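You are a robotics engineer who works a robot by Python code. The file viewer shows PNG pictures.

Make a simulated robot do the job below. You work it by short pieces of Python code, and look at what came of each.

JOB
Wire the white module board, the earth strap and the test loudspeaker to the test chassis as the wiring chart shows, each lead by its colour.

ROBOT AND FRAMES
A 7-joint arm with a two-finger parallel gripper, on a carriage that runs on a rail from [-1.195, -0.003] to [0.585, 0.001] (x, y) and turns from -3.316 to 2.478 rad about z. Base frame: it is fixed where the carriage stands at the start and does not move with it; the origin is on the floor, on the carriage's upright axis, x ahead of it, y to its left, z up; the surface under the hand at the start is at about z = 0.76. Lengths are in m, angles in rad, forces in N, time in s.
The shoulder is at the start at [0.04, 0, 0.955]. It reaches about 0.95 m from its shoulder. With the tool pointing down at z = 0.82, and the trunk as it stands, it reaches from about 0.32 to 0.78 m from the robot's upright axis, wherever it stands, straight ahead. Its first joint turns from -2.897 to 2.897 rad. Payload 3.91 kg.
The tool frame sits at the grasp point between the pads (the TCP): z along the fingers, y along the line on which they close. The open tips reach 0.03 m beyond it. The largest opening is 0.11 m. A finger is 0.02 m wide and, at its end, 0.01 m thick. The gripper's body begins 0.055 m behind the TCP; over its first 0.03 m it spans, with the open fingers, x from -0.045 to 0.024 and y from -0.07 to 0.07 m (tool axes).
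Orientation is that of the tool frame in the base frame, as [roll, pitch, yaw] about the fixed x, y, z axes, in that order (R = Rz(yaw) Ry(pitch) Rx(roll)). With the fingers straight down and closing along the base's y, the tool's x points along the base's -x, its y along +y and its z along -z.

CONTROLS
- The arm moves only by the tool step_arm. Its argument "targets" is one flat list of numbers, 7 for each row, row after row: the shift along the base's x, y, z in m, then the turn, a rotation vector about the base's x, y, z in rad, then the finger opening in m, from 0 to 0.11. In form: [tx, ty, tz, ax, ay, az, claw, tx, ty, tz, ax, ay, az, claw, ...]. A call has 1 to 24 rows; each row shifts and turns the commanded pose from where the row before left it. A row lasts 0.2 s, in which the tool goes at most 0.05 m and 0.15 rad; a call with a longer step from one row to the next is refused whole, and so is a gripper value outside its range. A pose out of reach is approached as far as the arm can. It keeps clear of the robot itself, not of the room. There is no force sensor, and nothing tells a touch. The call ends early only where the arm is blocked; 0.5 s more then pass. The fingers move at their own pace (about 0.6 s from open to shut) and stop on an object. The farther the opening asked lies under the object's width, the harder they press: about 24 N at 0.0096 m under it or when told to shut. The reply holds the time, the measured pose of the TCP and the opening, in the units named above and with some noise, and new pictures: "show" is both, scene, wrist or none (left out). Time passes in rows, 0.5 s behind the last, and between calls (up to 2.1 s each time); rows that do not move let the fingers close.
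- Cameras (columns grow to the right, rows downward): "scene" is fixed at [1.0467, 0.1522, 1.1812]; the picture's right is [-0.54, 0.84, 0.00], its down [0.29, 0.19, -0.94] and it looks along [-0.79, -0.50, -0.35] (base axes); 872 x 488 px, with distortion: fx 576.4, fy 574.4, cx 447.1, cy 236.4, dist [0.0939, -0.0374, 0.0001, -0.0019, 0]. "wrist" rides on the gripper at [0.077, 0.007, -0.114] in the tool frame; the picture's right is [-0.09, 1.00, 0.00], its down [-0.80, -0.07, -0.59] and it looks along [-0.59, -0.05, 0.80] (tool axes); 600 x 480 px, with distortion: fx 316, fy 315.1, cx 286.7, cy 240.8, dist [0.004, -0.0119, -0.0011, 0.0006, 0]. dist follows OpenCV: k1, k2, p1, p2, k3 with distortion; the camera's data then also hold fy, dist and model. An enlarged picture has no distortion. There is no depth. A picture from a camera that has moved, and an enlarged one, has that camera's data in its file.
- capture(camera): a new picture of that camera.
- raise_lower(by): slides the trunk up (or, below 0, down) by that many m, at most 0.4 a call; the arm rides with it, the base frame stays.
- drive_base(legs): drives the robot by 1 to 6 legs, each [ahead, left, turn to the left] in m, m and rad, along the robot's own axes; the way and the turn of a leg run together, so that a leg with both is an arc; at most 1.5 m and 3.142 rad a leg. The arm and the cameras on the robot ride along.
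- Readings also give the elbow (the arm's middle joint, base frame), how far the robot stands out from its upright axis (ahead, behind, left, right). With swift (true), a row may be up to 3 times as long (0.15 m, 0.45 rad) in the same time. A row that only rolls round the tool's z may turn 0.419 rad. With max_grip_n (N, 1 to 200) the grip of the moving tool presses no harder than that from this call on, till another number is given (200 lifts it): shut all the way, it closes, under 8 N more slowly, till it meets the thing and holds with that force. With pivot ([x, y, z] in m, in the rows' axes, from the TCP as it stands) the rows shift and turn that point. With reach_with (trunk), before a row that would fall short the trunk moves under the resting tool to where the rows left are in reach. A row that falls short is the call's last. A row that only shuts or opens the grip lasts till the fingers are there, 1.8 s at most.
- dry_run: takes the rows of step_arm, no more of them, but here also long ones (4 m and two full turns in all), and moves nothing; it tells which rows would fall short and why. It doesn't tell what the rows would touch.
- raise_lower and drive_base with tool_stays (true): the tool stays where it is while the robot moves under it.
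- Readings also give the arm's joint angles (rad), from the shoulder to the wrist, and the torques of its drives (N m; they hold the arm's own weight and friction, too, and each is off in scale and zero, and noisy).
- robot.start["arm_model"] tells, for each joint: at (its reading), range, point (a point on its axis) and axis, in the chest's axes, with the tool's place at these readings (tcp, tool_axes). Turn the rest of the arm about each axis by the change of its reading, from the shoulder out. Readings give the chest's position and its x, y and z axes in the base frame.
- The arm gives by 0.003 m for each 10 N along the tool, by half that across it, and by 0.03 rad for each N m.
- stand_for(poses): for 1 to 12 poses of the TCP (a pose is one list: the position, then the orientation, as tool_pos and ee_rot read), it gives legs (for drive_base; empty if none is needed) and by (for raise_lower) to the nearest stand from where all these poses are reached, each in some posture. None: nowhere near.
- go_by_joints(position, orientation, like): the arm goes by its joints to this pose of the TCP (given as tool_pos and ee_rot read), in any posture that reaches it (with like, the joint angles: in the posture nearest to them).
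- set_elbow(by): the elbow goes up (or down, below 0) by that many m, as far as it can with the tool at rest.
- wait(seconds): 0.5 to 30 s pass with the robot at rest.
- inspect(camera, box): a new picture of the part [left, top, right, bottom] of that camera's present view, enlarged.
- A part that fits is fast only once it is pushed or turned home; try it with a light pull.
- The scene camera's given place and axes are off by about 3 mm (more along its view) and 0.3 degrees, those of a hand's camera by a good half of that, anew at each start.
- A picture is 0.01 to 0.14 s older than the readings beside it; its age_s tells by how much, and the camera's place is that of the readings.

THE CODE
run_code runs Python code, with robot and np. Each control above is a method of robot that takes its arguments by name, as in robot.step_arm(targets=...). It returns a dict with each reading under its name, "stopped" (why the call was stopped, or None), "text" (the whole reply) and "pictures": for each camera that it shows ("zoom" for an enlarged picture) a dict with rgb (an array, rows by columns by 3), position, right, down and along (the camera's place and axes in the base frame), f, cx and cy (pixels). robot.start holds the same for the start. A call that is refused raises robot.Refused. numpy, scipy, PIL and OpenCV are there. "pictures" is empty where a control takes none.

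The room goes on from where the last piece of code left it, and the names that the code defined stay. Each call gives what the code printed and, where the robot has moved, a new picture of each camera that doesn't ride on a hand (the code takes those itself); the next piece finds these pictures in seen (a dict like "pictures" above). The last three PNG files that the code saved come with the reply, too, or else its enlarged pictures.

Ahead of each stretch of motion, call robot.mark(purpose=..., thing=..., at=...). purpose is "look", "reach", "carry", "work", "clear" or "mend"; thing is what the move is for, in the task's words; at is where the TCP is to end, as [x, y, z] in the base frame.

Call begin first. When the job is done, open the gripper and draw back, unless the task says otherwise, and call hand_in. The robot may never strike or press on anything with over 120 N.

Request:
begin()

```text
The code runs in /workdir/runs/start0.
time: 0.0
tool_pos: [0.0957, -0.5591, 1.0719]
ee_rot: [-3.14, 0.002, 3.139]
gripper_width: 0.11
joint angles: [1.278, 0.463, -0.295, 1.236, 0.131, 1.461, -1.559]
joint torques: [0.33, -17.86, -1.12, -6.73, 0.1, -0.03, -0.1]
elbow: [0.0882, -0.1951, 1.2798]
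trunk travel left (down, up): [-0.4, 0.19]
robot x, y, heading: [-0.0023, -0.0015, 0.0]
stands out: [0.795, 1.405, 0.229, 0.629]
chest position: [-0.0004, -0.0006, 0.956]
chest axes: [[1.0, 0.0, 0.0], [0.0, 1.0, 0.0], [0.0, 0.0, 1.0]]
at 0 s; pictures: scene
```

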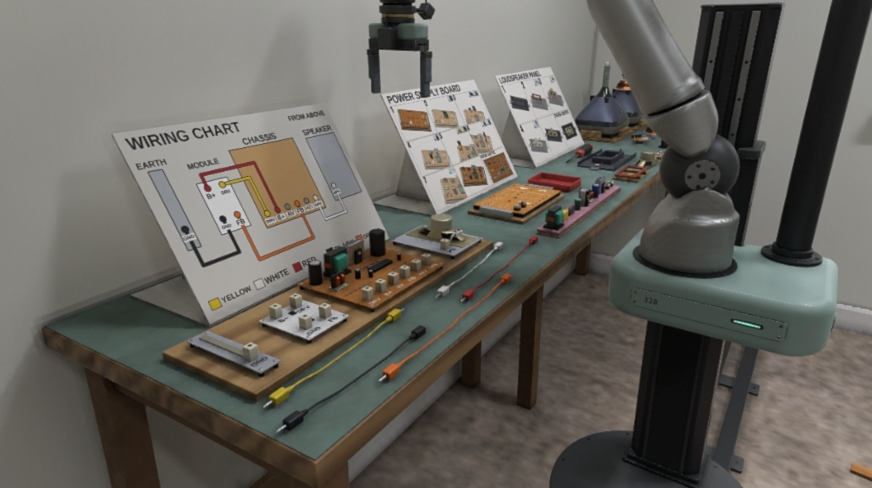

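```python
from PIL import Image
import cv2
print(robot.start.keys())
print(robot.start['arm_model'])
for k,v in robot.start['pictures'].items(): print(k,{a:b for a,b in v.items() if a!='rgb'})
r=robot.inspect(camera='scene',box=[100,90,400,330]); Image.fromarray(r['pictures']['zoom']['rgb']).save('a.png')
r=robot.inspect(camera='scene',box=[160,200,560,450]); Image.fromarray(r['pictures']['zoom']['rgb']).save('b.png')
r=robot.capture(camera='wrist'); w0=r['pictures']['wrist']; Image.fromarray(w0['rgb']).save('c.png')
print({a:b for a,b in w0.items() if a!='rgb'})
print(r['text'])
```

```text
dict_keys(['stopped', 'text', 'time', 'tool_pos', 'ee_rot', 'gripper_width', 'joint angles', 'joint torques', 'elbow', 'trunk travel left (down, up)', 'robot x, y, heading', 'stands out', 'chest position', 'chest axes', 'pictures', 'arm_model'])
{'at': [1.27828, 0.46321, -0.29496, 1.23499, 0.13107, 1.46067, -1.5584], 'range': [[-2.86234, 2.86234], [-1.46608, 2.05949], [-2.56563, 2.56563], [0.03491, 2.56563], [-2.86234, 2.86234], [-2.00713, 2.00713], [-3.00197, 3.00197]], 'point': [[0.04, 0.0, -0.16], [0.04, 0.0, 0.0], [0.0547, -0.0488, 0.102], [0.0878, -0.1967, 0.3238], [0.0942, -0.3152, 0.3485], [0.0973, -0.5586, 0.3219], [0.0974, -0.5586, 0.2519]], 'axis': [[0.0, 0.0, -1.0], [0.9575, 0.2884, 0.0], [0.1288, -0.4278, 0.8946], [0.9912, 0.0269, -0.1299], [0.0127, -0.994, -0.1088], [0.9999, 0.0128, 0.0001], [0.0001, -0.0011, -1.0]], 'slides': [False, False, False, False, False, False, False], 'tcp': [0.0974, -0.5588, 0.1169], 'tool_axes': [[-1.0, -0.0004, -0.0001], [-0.0004, 1.0, -0.0011], [0.0001, -0.0011, -1.0]]}
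scene {'position': array([1.0467, 0.1522, 1.1812]), 'right': array([-0.5375,  0.8433,  0.    ]), 'down': array([ 0.2944,  0.1877, -0.9371]), 'along': array([-0.7902, -0.5036, -0.3492]), 'f': 576.4, 'cx': 447.1, 'cy': 236.4, 'fy': 574.4, 'dist': array([ 0.0939, -0.0374,  0.0001, -0.0019,  0.    ]), 'model': 'radial', 'age_s': 0.122}
wrist {'position': array([ 0.021 , -0.5522,  1.1868]), 'right': array([ 0.0887,  0.9961, -0.001 ]), 'down': array([ 0.8014, -0.0708,  0.5939]), 'along': array([ 0.5915, -0.0536, -0.8045]), 'f': 316.0, 'cx': 286.7, 'cy': 240.8, 'fy': 315.1, 'dist': array([ 0.004 , -0.0119, -0.0011,  0.0006,  0.    ]), 'model': 'radial', 'age_s': 0.11}
{'position': array([ 0.021 , -0.5522,  1.1868]), 'right': array([ 0.0887,  0.9961, -0.001 ]), 'down': array([ 0.8014, -0.0708,  0.5939]), 'along': array([ 0.5915, -0.0536, -0.8045]), 'f': 316.0, 'cx': 286.7, 'cy': 240.8, 'fy': 315.1, 'dist': array([ 0.004 , -0.0119, -0.0011,  0.0006,  0.    ]), 'model': 'radial', 'age_s': 0.11}
taken
at 0 s; pictures: a.png, b.png, c.png
```

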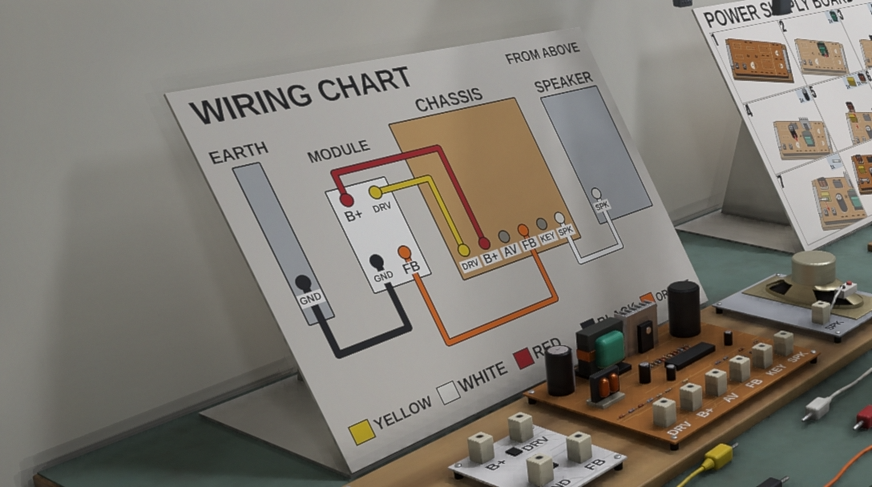

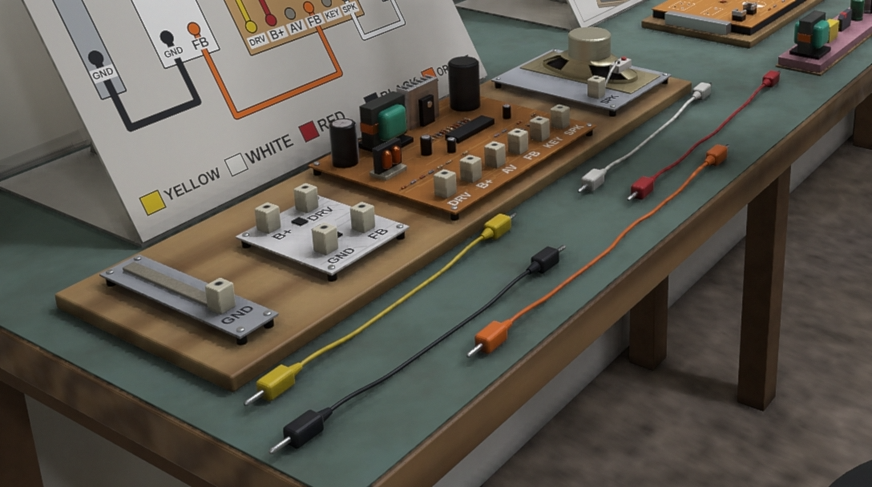

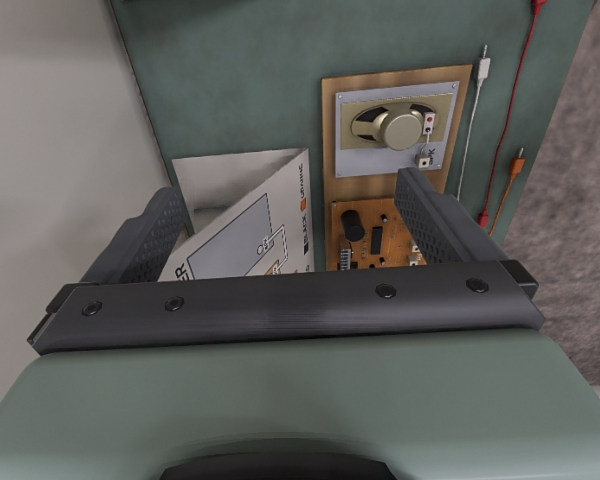

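```python
Z={}
def zoom(name,box,cam='scene',save=True):
    r=robot.inspect(camera=cam,box=box); p=r['pictures']['zoom']; Z[name]=p
    if save: Image.fromarray(p['rgb']).save(name+'.png')
    return p
p=zoom('s1',[180,280,360,390]); print({a:b for a,b in p.items() if a!='rgb'},p['rgb'].shape)
p=zoom('s2',[330,200,510,310])
p=zoom('s3',[250,340,420,440])
```

```text
{'position': array([1.0467, 0.1522, 1.1812]), 'right': array([-0.5375,  0.8433,  0.    ]), 'down': array([ 0.2944,  0.1877, -0.9371]), 'along': array([-0.7902, -0.5036, -0.3492]), 'f': 2557.7, 'cx': 1207.7, 'cy': -190.5, 'age_s': 0.122} (487, 872, 3)
at 0 s; pictures: s1.png, s2.png, s3.png
```

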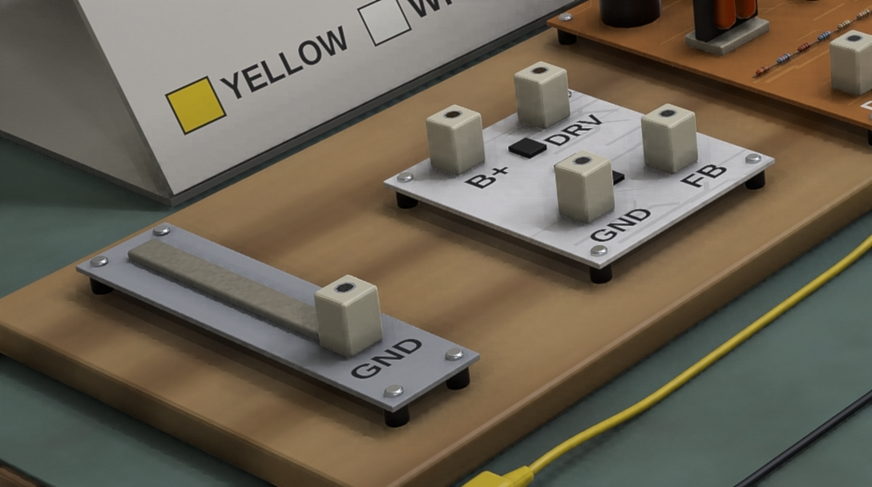

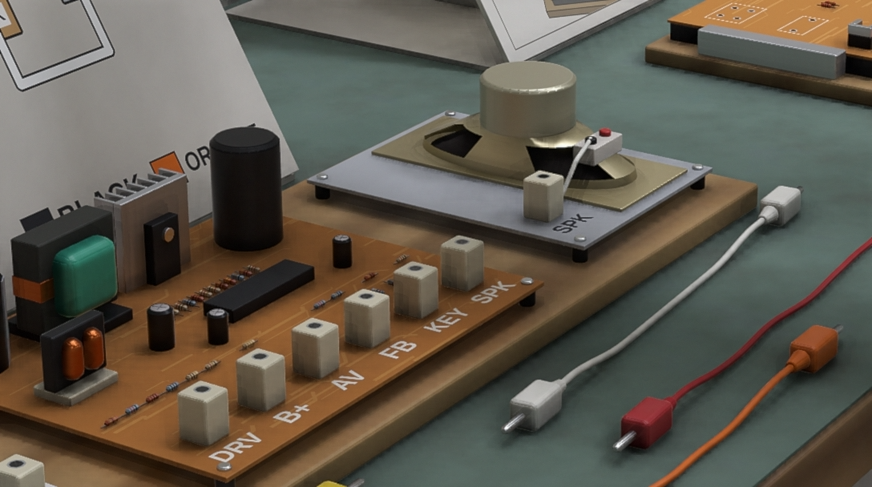

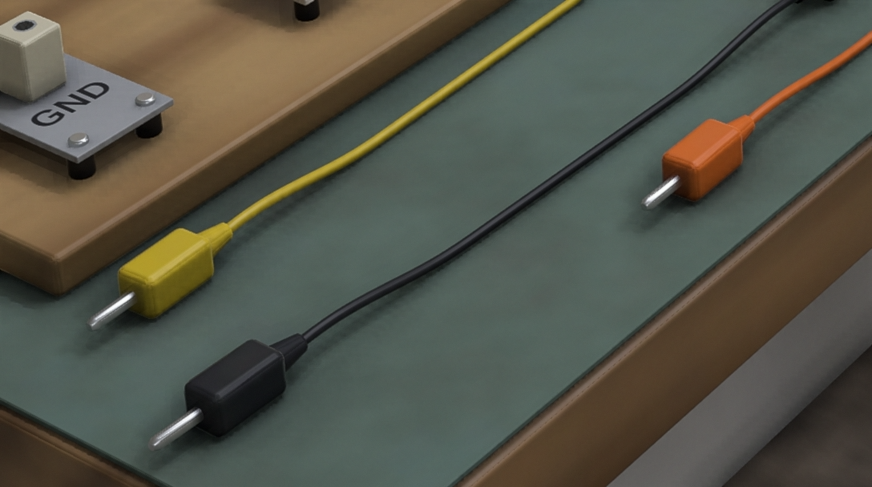

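```python
from scipy.spatial.transform import Rotation as Rot
def camR(p):
    M=np.array([p['right'],p['down'],p['along']],float).T
    u,s,vt=np.linalg.svd(M); return u@vt
def Kd(p):
    K=np.array([[p['f'],0,p['cx']],[0,p.get('fy',p['f']),p['cy']],[0,0,1.]])
    return K,np.array(p.get('dist',np.zeros(5)),float)
def ray(p,uv):
    K,d=Kd(p)
    n=cv2.undistortPoints(np.array([[uv]],float),K,d)[0,0]
    v=camR(p)@np.array([n[0],n[1],1]); return np.array(p['position'],float),v/np.linalg.norm(v)
def onz(p,uv,z):
    o,v=ray(p,uv); return o+v*(z-o[2])/v[2]
def proj(p,X):
    K,d=Kd(p); X=np.atleast_2d(np.array(X,float))
    Xc=(X-np.array(p['position']))@camR(p)
    uv,_=cv2.projectPoints(Xc,np.zeros(3),np.zeros(3),K,d); return uv[:,0].squeeze()
def tri(obs):
    A=np.zeros((3,3));b=np.zeros(3);rs=[]
    for p,uv in obs:
        o,v=ray(p,uv);M=np.eye(3)-np.outer(v,v);A+=M;b+=M@o;rs.append((o,M))
    X=np.linalg.solve(A,b); return X,[round(float(np.linalg.norm(M@(X-o)))*1000,2) for o,M in rs]
np.set_printoptions(precision=4,suppress=True,linewidth=160)
zoom('w1',[400,20,560,240],'wrist')
zoom('w2',[320,60,480,190],'wrist')
zoom('s4',[430,220,560,310])
```

```text
at 0 s; pictures: w1.png, w2.png, s4.png
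```

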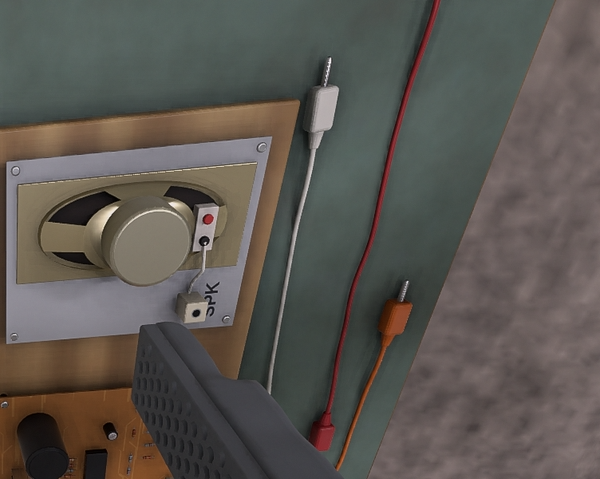

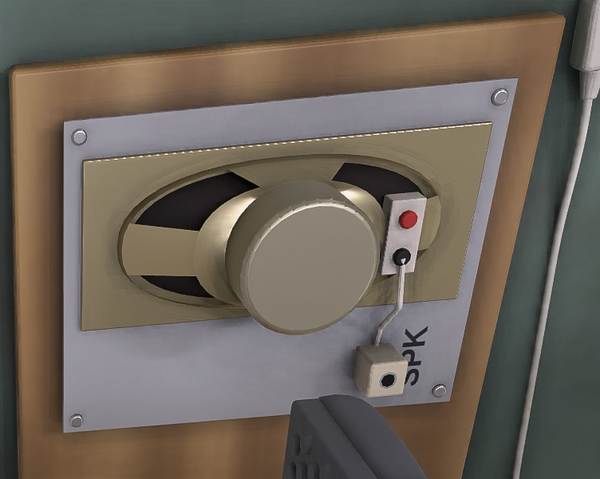

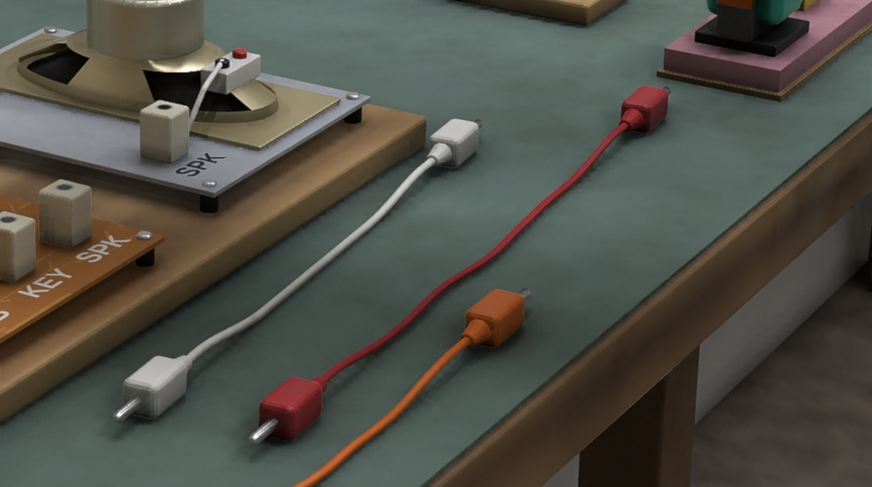

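```python
print('spk hole',tri([(Z['s4'],(164,106)),(Z['w2'],(388,380))]))
print('screw fr',tri([(Z['s4'],(209,183)),(Z['w2'],(440,391))]))
print('screw fr2',tri([(Z['s4'],(353,96)),(Z['w2'],(500,96))]))
print('screw bk2',tri([(Z['s4'],(51,30)),(Z['w2'],(79,136))]))
print('screw bk',tri([(Z['s2'],(323,177)),(Z['w2'],(76,421))]))
print('red',tri([(Z['s4'],(239,52)),(Z['w2'],(408,218))]))
print('white pin tip',tri([(Z['s4'],(480,122)),(Z['w1'],(329,58))]))
print('orange pin tip',tri([(Z['s4'],(528,292)),(Z['w1'],(407,281))]))
print('white boot',tri([(Z['s4'],(433,160)),(Z['w1'],(314,148))]))
print('orange boot',tri([(Z['s4'],(468,339)),(Z['w1'],(386,345))]))
```

```text
spk hole (array([ 0.1983, -0.3921,  0.7995]), [1.75, 1.75])
screw fr (array([ 0.2125, -0.3649,  0.7816]), [1.76, 1.76])
screw fr2 (array([ 0.1125, -0.3653,  0.7817]), [1.75, 1.75])
screw bk2 (array([ 0.1128, -0.4988,  0.7817]), [2.01, 2.01])
screw bk (array([ 0.2129, -0.4985,  0.7813]), [1.67, 1.67])
red (array([ 0.1421, -0.396 ,  0.8017]), [1.86, 1.86])
white pin tip (array([ 0.0752, -0.3323,  0.7663]), [1.5, 1.5])
orange pin tip (array([ 0.2033, -0.2487,  0.7659]), [1.4, 1.4])
white boot (array([ 0.119 , -0.3286,  0.7666]), [1.52, 1.52])
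orange boot (array([ 0.2473, -0.2477,  0.7665]), [1.41, 1.41])
at 0 s; pictures: none, as the robot has not moved
```

```python
zs=0.7995
socks={'eGND':('s1',(345,287)),'mB':('s1',(453,114)),'mDRV':('s1',(540,70)),'mGND':('s1',(583,160)),'mFB':('s1',(667,113)),
'cDRV':('s2',(202,389)),'cB':('s2',(260,356)),'cAV':('s2',(314,325)),'cFB':('s2',(367,296)),'cKEY':('s2',(415,269)),'cSPK':('s2',(462,242)),'sSPK':('s2',(544,175))}
S0={k:onz(Z[n],uv,zs) for k,(n,uv) in socks.items()}
for k,v in S0.items(): print(k,v)
zoom('s5',[370,295,440,345])
zoom('s6',[255,380,325,440])
zoom('s7',[370,355,410,390],save=False)
zp=0.7665
for nm,n,a,b in [('Y+','s3',(91,325),(231,229)),('K+','s3',(153,445),(305,340)),('O+','s3',(645,206),(753,121)),('W+','s4',(116,417),(190,358)),('R+','s4',(252,439),(325,380)),('W-','s4',(480,122),(433,160)),('R-','s4',(669,90),(623,128)),('O-','s4',(528,292),(468,339))]:
    A=onz(Z[n],a,zp);B=onz(Z[n],b,zp);print(nm,A,B,np.linalg.norm(A-B),np.degrees(np.arctan2(*(A-B)[1::-1])))
zoom('s8',[300,215,400,300])
```

```text
eGND [ 0.6433 -0.3962  0.7995]
mB [ 0.5525 -0.4527  0.7995]
mDRV [ 0.5145 -0.4527  0.7995]
mGND [ 0.5523 -0.3944  0.7995]
mFB [ 0.5147 -0.3947  0.7995]
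cDRV [ 0.4386 -0.38    0.7995]
cB [ 0.4065 -0.3801  0.7995]
cAV [ 0.3747 -0.3804  0.7995]
cFB [ 0.3429 -0.3799  0.7995]
cKEY [ 0.3119 -0.3798  0.7995]
cSPK [ 0.2795 -0.3801  0.7995]
sSPK [ 0.1991 -0.3932  0.7995]
Y+ [ 0.6908 -0.322   0.7665] [ 0.646  -0.3227  0.7665] 0.044857231109538605 0.8947666732815244
K+ [ 0.7126 -0.2769  0.7665] [ 0.6678 -0.2754  0.7665] 0.04485856045038822 -1.9839359327542123
O+ [ 0.5831 -0.2422  0.7665] [ 0.5376 -0.2424  0.7665] 0.045474752491954276 0.2100752500652783
W+ [ 0.3536 -0.3114  0.7665] [ 0.3073 -0.3146  0.7665] 0.04639807955385628 4.005983393767756
R+ [ 0.3442 -0.2698  0.7665] [ 0.2984 -0.2716  0.7665] 0.045836453857101216 2.2016278601664405
W- [ 0.0776 -0.3326  0.7665] [ 0.1206 -0.3294  0.7665] 0.04311233313746425 -175.6365779128802
R- [ 0.0087 -0.2876  0.7665] [ 0.0548 -0.2853  0.7665] 0.046175063163280995 -177.20517922675745
O- [ 0.2063 -0.2487  0.7665] [ 0.2487 -0.2485  0.7665] 0.04245320671546663 -179.65914756030216
at 0 s; pictures: s5.png, s6.png, s8.png
```

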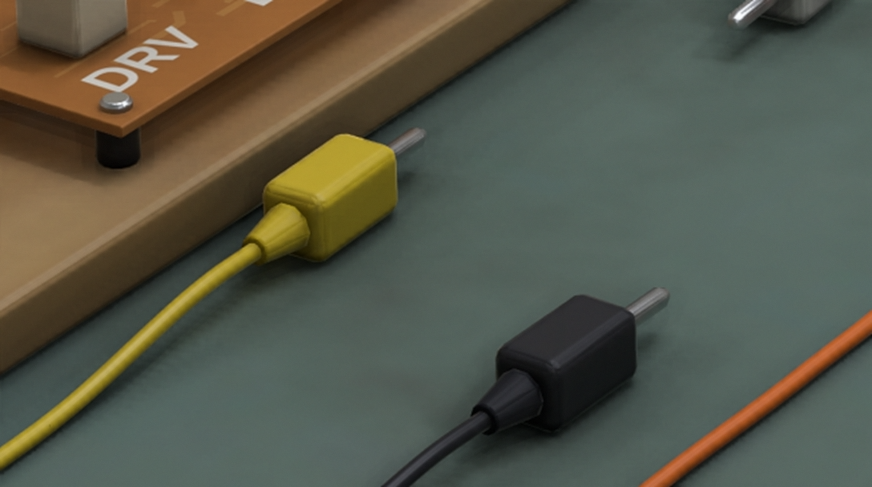

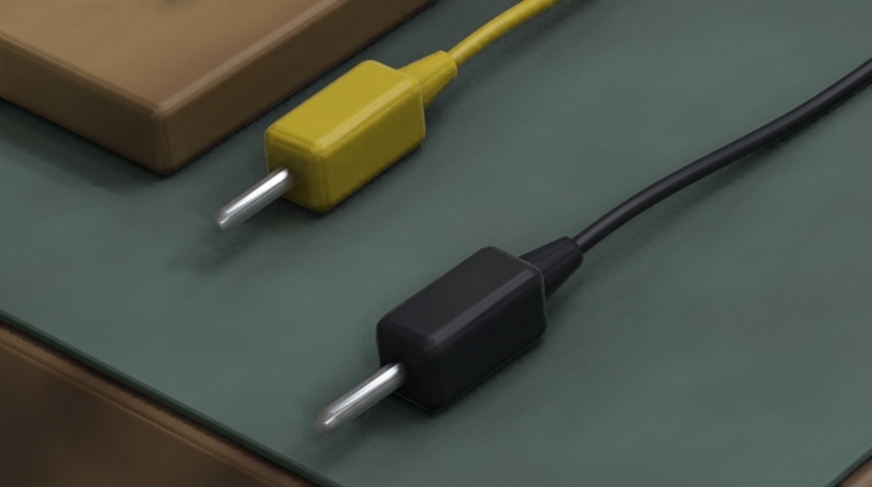

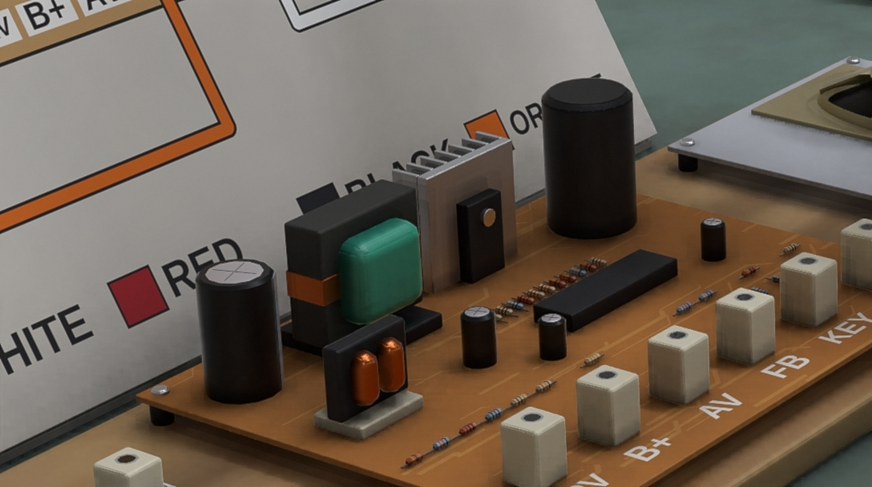

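```python
zoom('g1',[330,0,480,105])
zoom('ch1',[165,140,355,275])
zoom('g2',[560,100,872,380])
for nm,n,a,b in [('Y-','s5',(423,133),(253,250)),('K-','s5',(667,293),(483,419)),('Y+','s6',(218,222),(452,62)),('K+','s6',(320,424),(577,248))]:
    A=onz(Z[n],a,zp);B=onz(Z[n],b,zp);print(nm,A,B,np.linalg.norm(A-B),np.degrees(np.arctan2(*(A-B)[1::-1])))
```

```text
Y- [ 0.4132 -0.3307  0.7665] [ 0.4576 -0.3297  0.7665] 0.044506822102967775 -178.77713407522867
K- [ 0.4348 -0.2693  0.7665] [ 0.4793 -0.271   0.7665] 0.044512296029274985 177.87650381658597
Y+ [ 0.6909 -0.3222  0.7665] [ 0.6463 -0.3228  0.7665] 0.04464528043867392 0.800784604283694
K+ [ 0.713  -0.2772  0.7665] [ 0.668  -0.2754  0.7665] 0.04501155578875345 -2.2908296378864845
at 0 s; pictures: g1.png, ch1.png, g2.png
```

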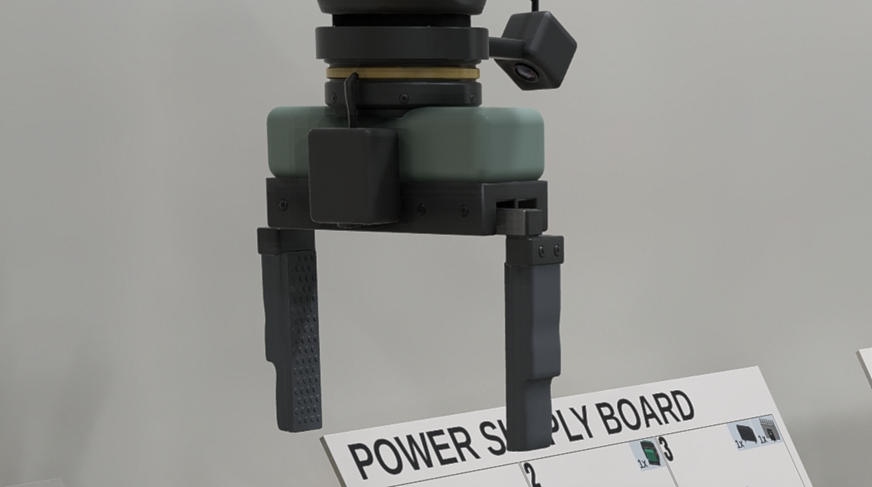

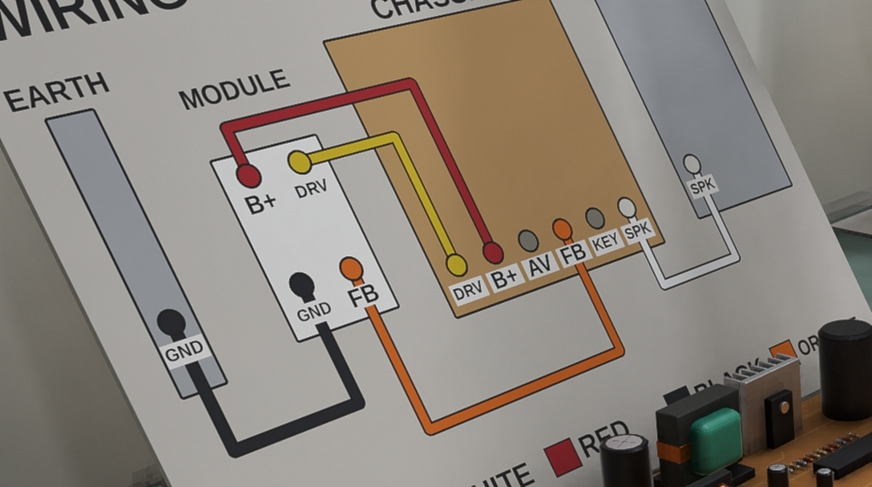

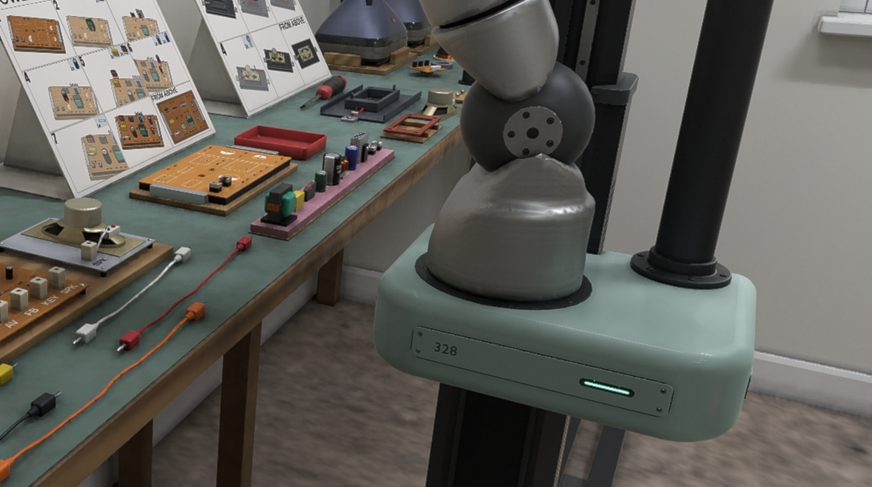

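```python
am=robot.start['arm_model']
q0=np.array(am['at']);AX=np.array(am['axis'],float);AX/=np.linalg.norm(AX,axis=1)[:,None];PT=np.array(am['point'],float);RNG=np.array(am['range'])
TCP0=np.array(am['tcp']);u,s_,vt=np.linalg.svd(np.array(am['tool_axes']).T);RT0=u@vt
def fk(q,full=False):
    R=np.eye(3);t=np.zeros(3);pts=[];axs=[]
    for i in range(7):
        pts.append(R@PT[i]+t);axs.append(R@AX[i])
        Ri=Rot.from_rotvec(AX[i]*(q[i]-q0[i])).as_matrix()
        t=t+R@(PT[i]-Ri@PT[i]);R=R@Ri
    if full: return R@TCP0+t,R@RT0,np.array(pts),np.array(axs)
    return R@TCP0+t,R@RT0
def ikstep(q,p,Rm,chest,it=50):
    q=q.copy()
    for k in range(it):
        x,Rr,pts,axs=fk(q,True)
        e=np.r_[p-chest-x,Rot.from_matrix(Rm@Rr.T).as_rotvec()]
        if np.linalg.norm(e)<1e-5:break
        J=np.r_[np.cross(axs,x-pts).T,axs.T]
        dq=J.T@np.linalg.solve(J@J.T+1e-4*np.eye(6),e)
        m=np.abs(dq).max()
        if m>0.2:dq*=0.2/m
        q=np.clip(q+dq,RNG[:,0],RNG[:,1])
    return q,np.linalg.norm(e)
def Rof(r): return Rot.from_euler('xyz',r['ee_rot']).as_matrix()
def boxpts(lo,hi):
    return np.array([[x,y,z] for x in (lo[0],hi[0]) for y in (lo[1],hi[1]) for z in (lo[2],hi[2])],float)
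EDG=[(0,1),(0,2),(0,4),(1,3),(1,5),(2,3),(2,6),(3,7),(4,5),(4,6),(5,7),(6,7)]
def drawbox(img,p,P,col=(255,0,0),sc=1):
    uv=(proj(p,P)+0.5)*sc-0.5
    for a,b in EDG: cv2.line(img,tuple(np.round(uv[a]*16).astype(int)),tuple(np.round(uv[b]*16).astype(int)),col,1,cv2.LINE_AA,4)
Rs=Rof(robot.start);ps=np.array(robot.start['tool_pos'])
img=Z['g1']['rgb'].copy()
for lo,hi in [((-.01,.055,-.045),(.01,.065,.03)),((-.01,-.065,-.045),(.01,-.055,.03)),((-.016,-.058,-.075),(.016,.058,-.055)),((-.024,-.055,-.105),(.024,.055,-.075)),((-.045,-.015,-.097),(-.02,.015,-.06))]:
    drawbox(img,Z['g1'],boxpts(lo,hi)@Rs.T+ps)
Image.fromarray(img).save('a.png')
img=w0['rgb'].copy()
for lo,hi in [((-.01,.055,-.045),(.01,.065,.03)),((-.01,-.065,-.045),(.01,-.055,.03))]:
    drawbox(img,w0,boxpts(lo,hi)@Rs.T+ps)
Image.fromarray(img).save('b.png')
sc=robot.start['pictures']['scene']
print('chart bottom',onz(sc,(209,326),0.762),onz(Z['s8'],(655,142),0.762))
print('table',onz(sc,(313,458),0.76),onz(sc,(640,187),0.76))
print('wood',onz(Z['s6'],(160,172),0.76),onz(Z['s4'],(424,150),0.76),onz(Z['s6'],(160,115),0.772))
for i in range(5):
    r=robot.capture(camera='wrist');print({k:r[k] for k in r if k not in('pictures','text')}, r['pictures']['wrist']['position'])
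```

```text
chart bottom [ 0.5982 -0.5427  0.762 ] [ 0.1789 -0.5425  0.762 ]
table [ 0.7142 -0.2215  0.76  ] [-0.5074 -0.2229  0.76  ]
wood [ 0.6819 -0.3458  0.76  ] [ 0.0991 -0.3444  0.76  ] [ 0.6832 -0.3422  0.772 ]
{'stopped': None, 'taken': ''} [ 0.021  -0.5522  1.1868]
{'stopped': None, 'taken': ''} [ 0.021  -0.5522  1.1868]
{'stopped': None, 'taken': ''} [ 0.021  -0.5522  1.1868]
{'stopped': None, 'taken': ''} [ 0.021  -0.5522  1.1868]
{'stopped': None, 'taken': ''} [ 0.021  -0.5522  1.1868]
at 0 s; pictures: a.png, b.png
```

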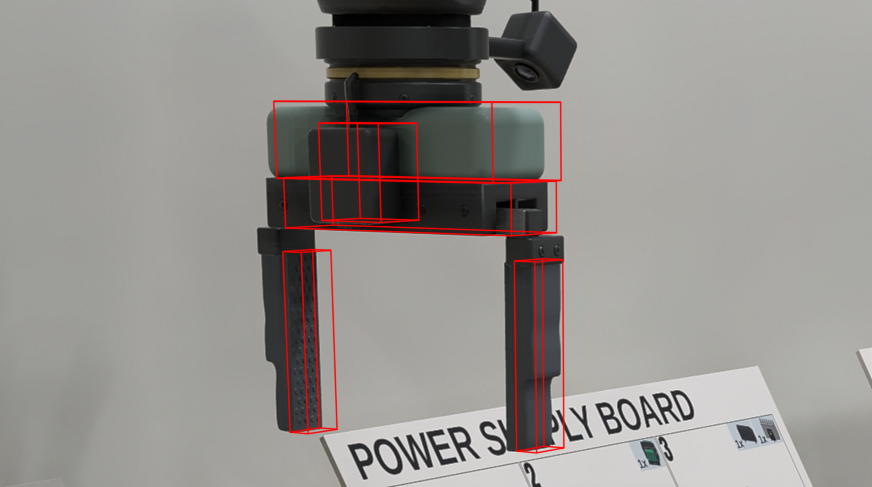

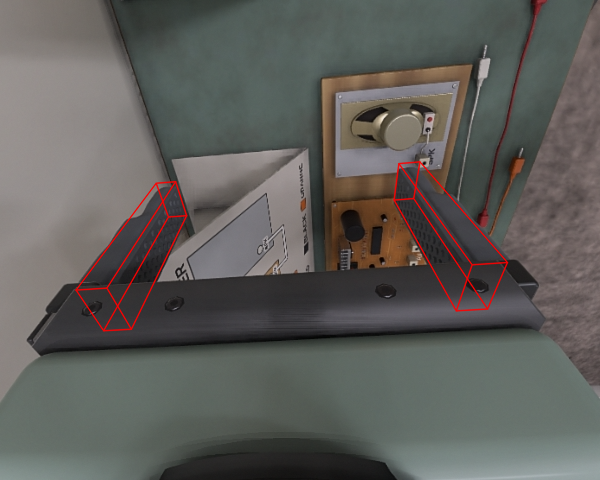

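```python
zoom('f1',[360,62,440,107])
zoom('f2',[115,165,215,245],'wrist')
zoom('f3',[370,150,470,230],'wrist')
for n in ['f1','f2','f3']:
    print(n,{a:b for a,b in Z[n].items() if a!='rgb'})
    for y in (-.055,.055):
        print(y,[np.round(proj(Z[n],Rs@np.array([x,y,.03])+ps),1) for x in (.01,-.01)])
print(Rs.T@(w0['position']-ps),Rs.T@camR(w0))
```

```text
f1 {'position': array([1.0467, 0.1522, 1.1812]), 'right': array([-0.5375,  0.8433,  0.    ]), 'down': array([ 0.2944,  0.1877, -0.9371]), 'along': array([-0.7902, -0.5036, -0.3492]), 'f': 6293.5, 'cx': 945.6, 'cy': 1895.5, 'age_s': 0.122}
-0.055 [array([262.1, 333.5]), array([195.3, 343.8])]
0.055 [array([740.7, 372.8]), array([677.3, 384.1])]
f2 {'position': array([ 0.021 , -0.5522,  1.1868]), 'right': array([ 0.0887,  0.9961, -0.001 ]), 'down': array([ 0.8014, -0.0708,  0.5939]), 'along': array([ 0.5915, -0.0536, -0.8045]), 'f': 1884.2, 'cx': 1025.7, 'cy': 452.9, 'age_s': 0.11}
-0.055 [array([360.6,  97. ]), array([425.9, 299.9])]
0.055 [array([1690.5,  -10.7]), array([1662.5,  206.8])]
f3 {'position': array([ 0.021 , -0.5522,  1.1868]), 'right': array([ 0.0887,  0.9961, -0.001 ]), 'down': array([ 0.8014, -0.0708,  0.5939]), 'along': array([ 0.5915, -0.0536, -0.8045]), 'f': 1888.2, 'cx': -495.5, 'cy': 542.7, 'age_s': 0.11}
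-0.055 [array([-1162. ,   186.1]), array([-1096.6,   389.3])]
0.055 [array([170.7,  78.2]), array([142.7, 296.1])]
[ 0.0745  0.0065 -0.1151] [[-0.0862 -0.8028 -0.59  ]
 [ 0.9963 -0.0696 -0.0507]
 [-0.0004 -0.5922  0.8058]]
at 0 s; pictures: f1.png, f2.png, f3.png
```

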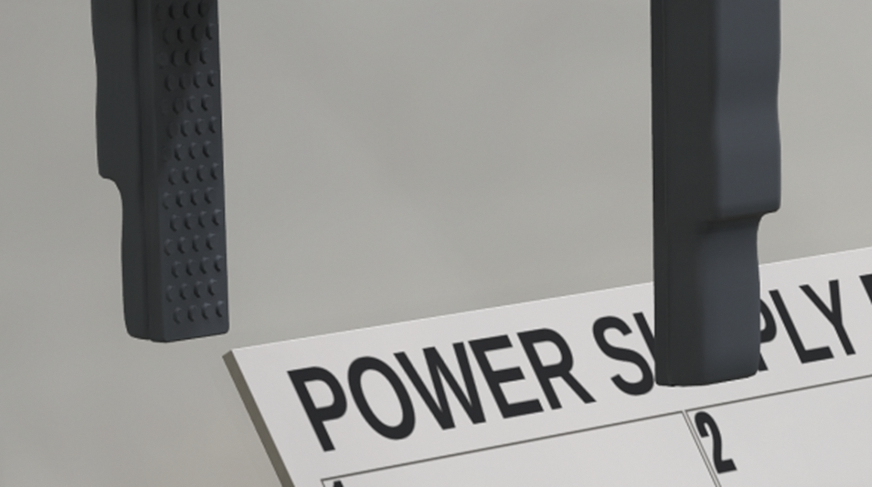

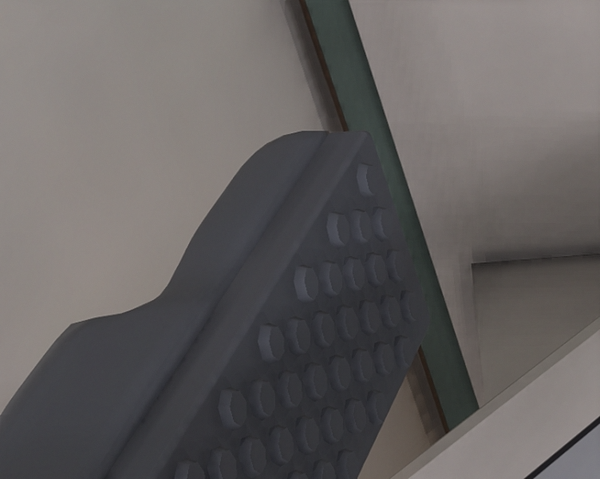

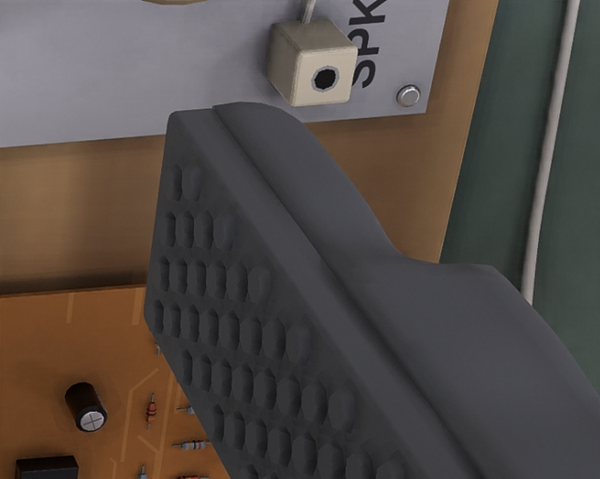

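```python
def circ(c,ax,r,n=24):
    ax=np.array(ax,float);ax/=np.linalg.norm(ax)
    e1=np.cross(ax,[0.3,0.2,1] if abs(ax[2])<0.9 else [1,0,0]);e1/=np.linalg.norm(e1);e2=np.cross(ax,e1)
    t=np.linspace(0,2*np.pi,n+1);return c+r*(np.outer(np.cos(t),e1)+np.outer(np.sin(t),e2))
def poly(img,p,P,col,sc=1):
    uv=(proj(p,P)+0.5)*sc-0.5
    cv2.polylines(img,[np.round(uv*16).astype(np.int32)],False,col,1,cv2.LINE_AA,4)
PL=dict(L=0.022,W=0.013,pin=0.014,boot=0.010,r=0.0018)
def drawplug(img,p,c,Rp,col=(0,255,255),sc=1):
    L,W=PL['L'],PL['W'];a=Rp[:,0]
    drawbox(img,p,boxpts((-L/2,-W/2,-W/2),(L/2,W/2,W/2))@Rp.T+c,col,sc)
    poly(img,p,circ(c+a*L/2,a,PL['r']),col,sc);poly(img,p,circ(c+a*(L/2+PL['pin']-PL['r']),a,PL['r']),col,sc)
    poly(img,p,np.array([c+a*L/2,c+a*(L/2+PL['pin'])]),col,sc)
    poly(img,p,circ(c-a*(L/2+PL['boot']),a,0.0025),col,sc)
def Rz(a): return Rot.from_euler('z',a).as_matrix()
ims=[]
for n,a,b in [('s6',(218,222),(452,62)),('s5',(423,133),(253,250))]:
    A=onz(Z[n],a,zp);B=onz(Z[n],b,zp);d=(A-B)/np.linalg.norm(A-B)
    c=(A+B)/2-d*0.002
    img=cv2.resize(Z[n]['rgb'],None,fx=3,fy=3,interpolation=cv2.INTER_CUBIC)
    drawplug(img,Z[n],c,Rz(np.arctan2(d[1],d[0])),(255,0,0),3)
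    u=proj(Z[n],c)*3
    ims.append(img[int(u[1])-330:int(u[1])+330,int(u[0])-450:int(u[0])+400])
Image.fromarray(np.hstack(ims)).save('a.png')
p=zoom('s9',[225,330,285,370],save=False)
img=cv2.resize(p['rgb'],None,fx=2,fy=2,interpolation=cv2.INTER_CUBIC)
c=S0['eGND']
drawbox(img,p,boxpts((-.007,-.007,-.018),(.007,.007,0))+c,(255,0,0),2)
poly(img,p,circ(c,[0,0,1],0.0023),(0,255,0),2)
Image.fromarray(img).save('b.png')
```

```text
at 0 s; pictures: a.png, b.png
```

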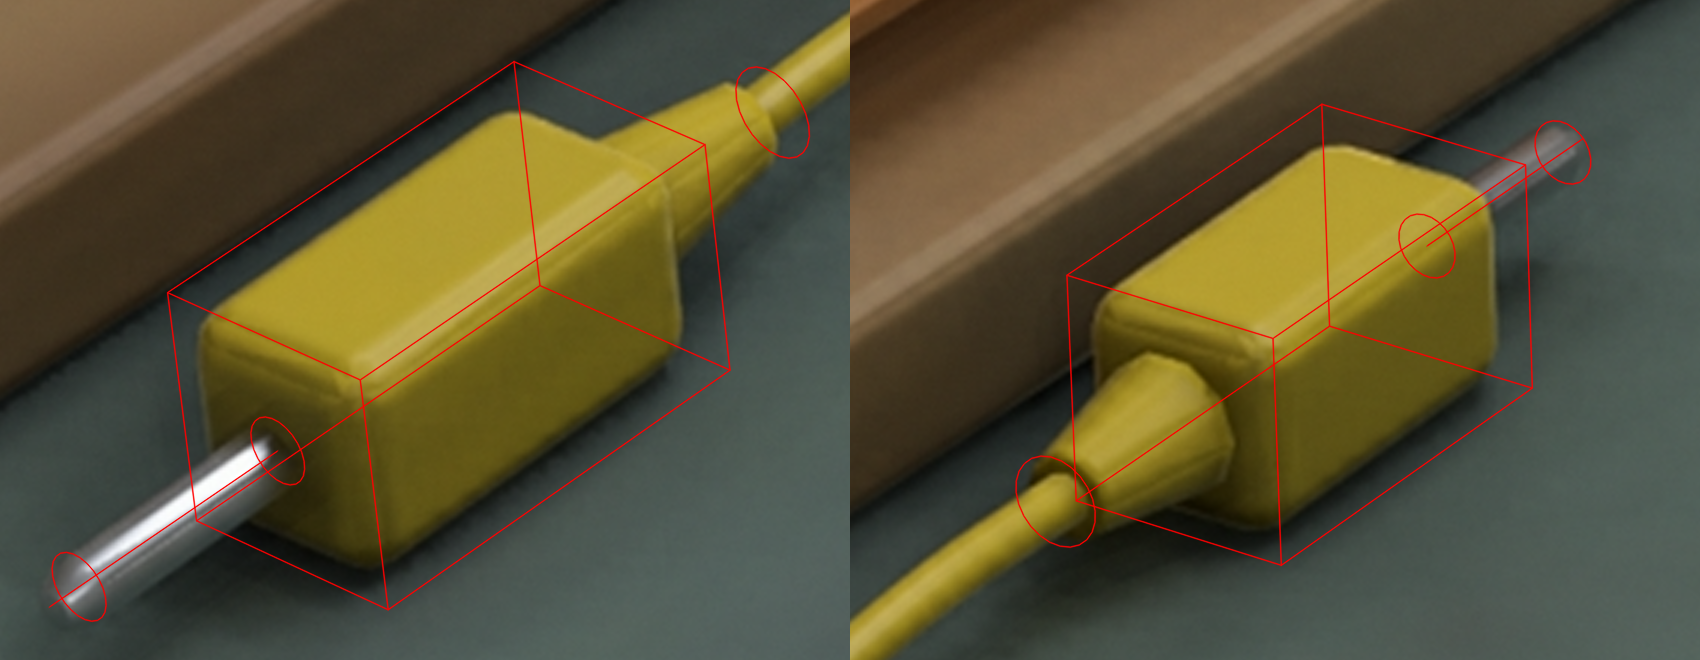

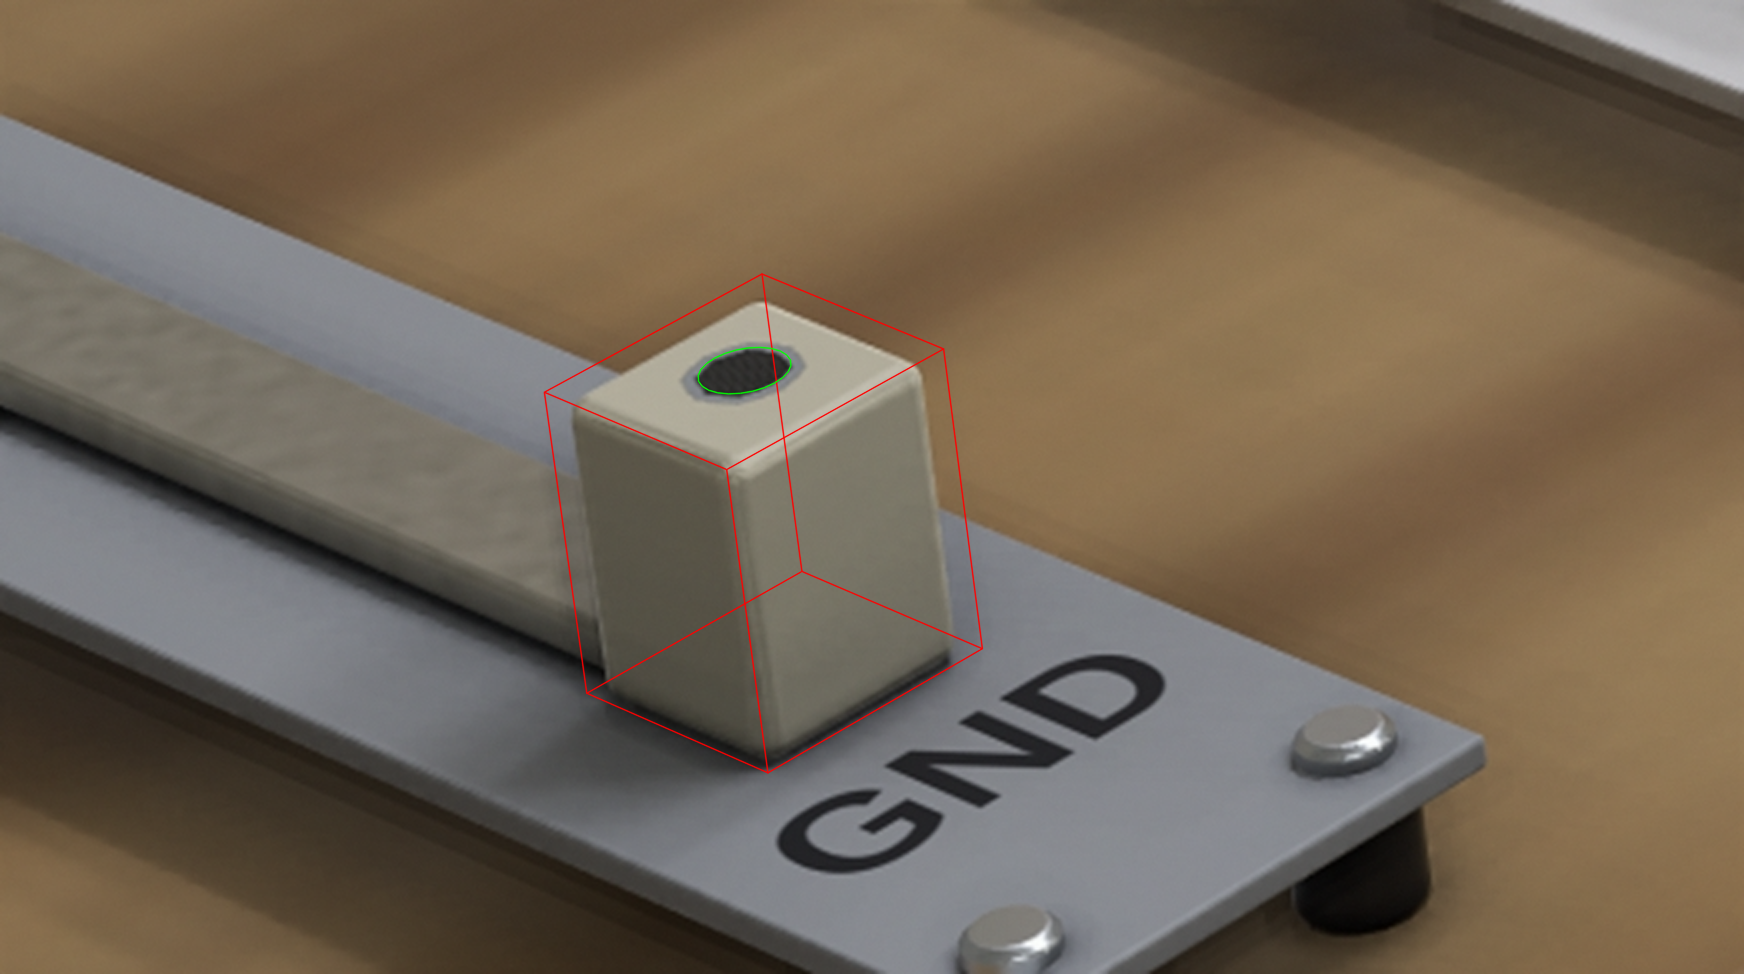

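```python
PL.update(L=0.020,W=0.012,pin=0.0148,boot=0.010)
zh=np.array([0,0,1.])
def Rpick(yaw,t=45):
    a=np.array([np.cos(np.radians(yaw)),np.sin(np.radians(yaw)),0]);t=np.radians(t)
    z=a*np.sin(t)-zh*np.cos(t);x=a*np.cos(t)+zh*np.sin(t);return np.array([x,np.cross(z,x),z]).T
def Rins(az,t=45):
    d=np.array([np.cos(np.radians(az)),np.sin(np.radians(az)),0]);s=np.radians(90-t)
    z=d*np.sin(s)-zh*np.cos(s);x=-d*np.cos(s)-zh*np.sin(s);return np.array([x,np.cross(z,x),z]).T
CT=np.array([-0.0046,0,0.0289])
plugs={'W-':((0.100,-0.328),184),'W+':((0.328,-0.310),4),'Y-':((0.437,-0.327),181),'Y+':((0.665,-0.320),1),'R-':((0.2,-0.30),182),'R+':((0.318,-0.268),2),'K-':((0.458,-0.267),178),'K+':((0.687,-0.274),-2),'O-':((0.228,-0.246),180),'O+':((0.557,-0.24),0)}
rng=np.random.default_rng(0)
def best(p,Rm,chest,n=14):
    out=[]
    for k in range(n):
        qs=np.array([np.arctan2(-(p[1]),p[0]-chest[0]-0.04)+rng.uniform(-.6,.6),0.5,rng.uniform(-.7,.7),1.5,rng.uniform(-1,1),1.0,rng.uniform(-2.8,2.8)])
        q,e=ikstep(qs,p,Rm,chest,60)
        if e<1e-3:
            m=np.minimum(q-RNG[:,0],RNG[:,1]-q).min();el=fk(q,True)[2][3]+chest
            if el[2]>0.95: out.append((m-0.15*abs(q[2]),m,q))
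    if not out: return None
    return max(out,key=lambda a:a[0])[1:]
import time;t0=time.time()
for cx in (0.0,):
  chest=np.array([cx,0,0.956])
  for k,((x,y),yaw) in plugs.items():
    Rm=Rpick(yaw);p=np.array([x,y,0.766])-Rm@CT
    b=best(p,Rm,chest);print(cx,k,None if b is None else (round(b[0],2),b[1].round(2)))
  for k,azs in [('sSPK',(0,-30,-60,-90)),('cSPK',(-180,-150,-120,-90,-60)),('cDRV',(0,-45,-90)),('mDRV',(-150,-120,-90,-60)),('mB',(-150,-120,-90)),('eGND',(-150,-120,-90))]:
    for az in azs:
        Rm=Rins(az);p=S0[k]+[0,0,0.01]-Rm@CT
        b=best(p,Rm,chest);print(cx,k,az,None if b is None else (round(b[0],2),b[1].round(2)))
print(time.time()-t0)
```

```text
0.0 W- (np.float64(0.31), array([ 0.98,  0.55,  0.02,  2.25, -0.82,  1.  , -0.34]))
0.0 W+ (np.float64(0.19), array([1.22, 0.5 , 0.03, 2.38, 1.59, 0.73, 0.38]))
0.0 Y- (np.float64(0.42), array([ 0.45,  1.01, -0.13,  1.24, -0.28,  1.58, -0.48]))
0.0 Y+ (np.float64(0.94), array([ 0.59,  0.82, -0.03,  1.62,  1.55,  0.44,  1.13]))
0.0 R- (np.float64(0.47), array([ 0.74,  0.61,  0.  ,  2.09, -0.58,  1.13, -0.33]))
0.0 R+ (np.float64(0.04), array([1.2 , 0.45, 0.03, 2.52, 1.76, 0.72, 0.24]))
0.0 K- (np.float64(0.39), array([ 0.41,  0.99, -0.04,  1.27, -0.26,  1.62, -0.33]))
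0.0 K+ (np.float64(0.9), array([ 0.47,  0.81, -0.05,  1.66,  1.74,  0.36,  1.07]))
0.0 O- (np.float64(0.45), array([ 0.62,  0.6 ,  0.01,  2.12, -0.47,  1.15, -0.25]))
0.0 O+ (np.float64(0.45), array([0.66, 0.6 , 0.08, 2.12, 2.15, 0.45, 0.47]))
0.0 sSPK 0 (np.float64(0.33), array([ 1.63,  0.46,  0.04,  2.23,  1.13,  0.87, -2.54]))
0.0 sSPK -30 (np.float64(0.08), array([ 1.6 ,  0.34,  0.08,  2.49,  1.8 ,  0.64, -2.71]))
0.0 sSPK -60 None
0.0 sSPK -90 None
0.0 cSPK -180 (np.float64(0.71), array([ 0.13,  0.99, -0.94,  1.65,  0.12,  1.29,  2.09]))
0.0 cSPK -150 (np.float64(0.64), array([ 0.33,  0.65, -0.41,  1.92, -0.58,  1.  ,  2.34]))
0.0 cSPK -120 (np.float64(0.35), array([ 0.57,  0.47, -0.06,  2.21, -1.21,  0.82,  2.5 ]))
0.0 cSPK -90 (np.float64(0.11), array([ 0.57,  0.36, -0.17,  2.46, -1.97,  0.56,  2.74]))
0.0 cSPK -60 None
0.0 cDRV 0 (np.float64(0.5), array([ 0.88,  0.55, -0.17,  2.07,  1.54,  0.73, -2.35]))
0.0 cDRV -45 (np.float64(0.3), array([ 0.72,  0.44, -0.03,  2.27,  0.04, -0.35, -0.01]))
0.0 cDRV -90 (np.float64(0.52), array([ 0.4 ,  0.56, -0.11,  2.04, -1.4 ,  0.63,  2.31]))
0.0 mDRV -150 (np.float64(0.38), array([ 0.46,  1.22, -0.22,  0.69, -0.48,  1.63,  2.11]))
0.0 mDRV -120 (np.float64(1.04), array([ 0.15,  1.02, -0.64,  1.29, -0.31,  0.97,  1.76]))
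0.0 mDRV -90 (np.float64(0.9), array([ 0.38,  0.75, -0.22,  1.67, -1.08,  0.59,  1.94]))
0.0 mDRV -60 (np.float64(0.68), array([ 0.63,  0.63, -0.05,  1.88,  1.14, -0.27, -0.83]))
0.0 mB -150 None
0.0 mB -120 (np.float64(0.93), array([ 0.16,  1.11, -0.65,  1.1 , -0.24,  1.07,  1.72]))
0.0 mB -90 (np.float64(1.04), array([ 0.41,  0.81, -0.15,  1.53, -1.04,  0.68,  1.88]))
0.0 eGND -150 None
0.0 eGND -120 (np.float64(0.52), array([ 0.33,  1.28, -0.08,  0.56, -0.7 ,  1.49,  1.87]))
0.0 eGND -90 (np.float64(1.12), array([ 0.33,  0.94, -0.06,  1.25, -0.94,  0.89,  1.81]))
3.163714647293091
at 0 s; pictures: none, as the robot has not moved
```

```python
zoom('w3',[445,35,515,91],'wrist')
zoom('s10',[470,228,520,256])
zoom('s11',[375,300,425,328])
```

```text
at 0 s; pictures: w3.png, s10.png, s11.png
```

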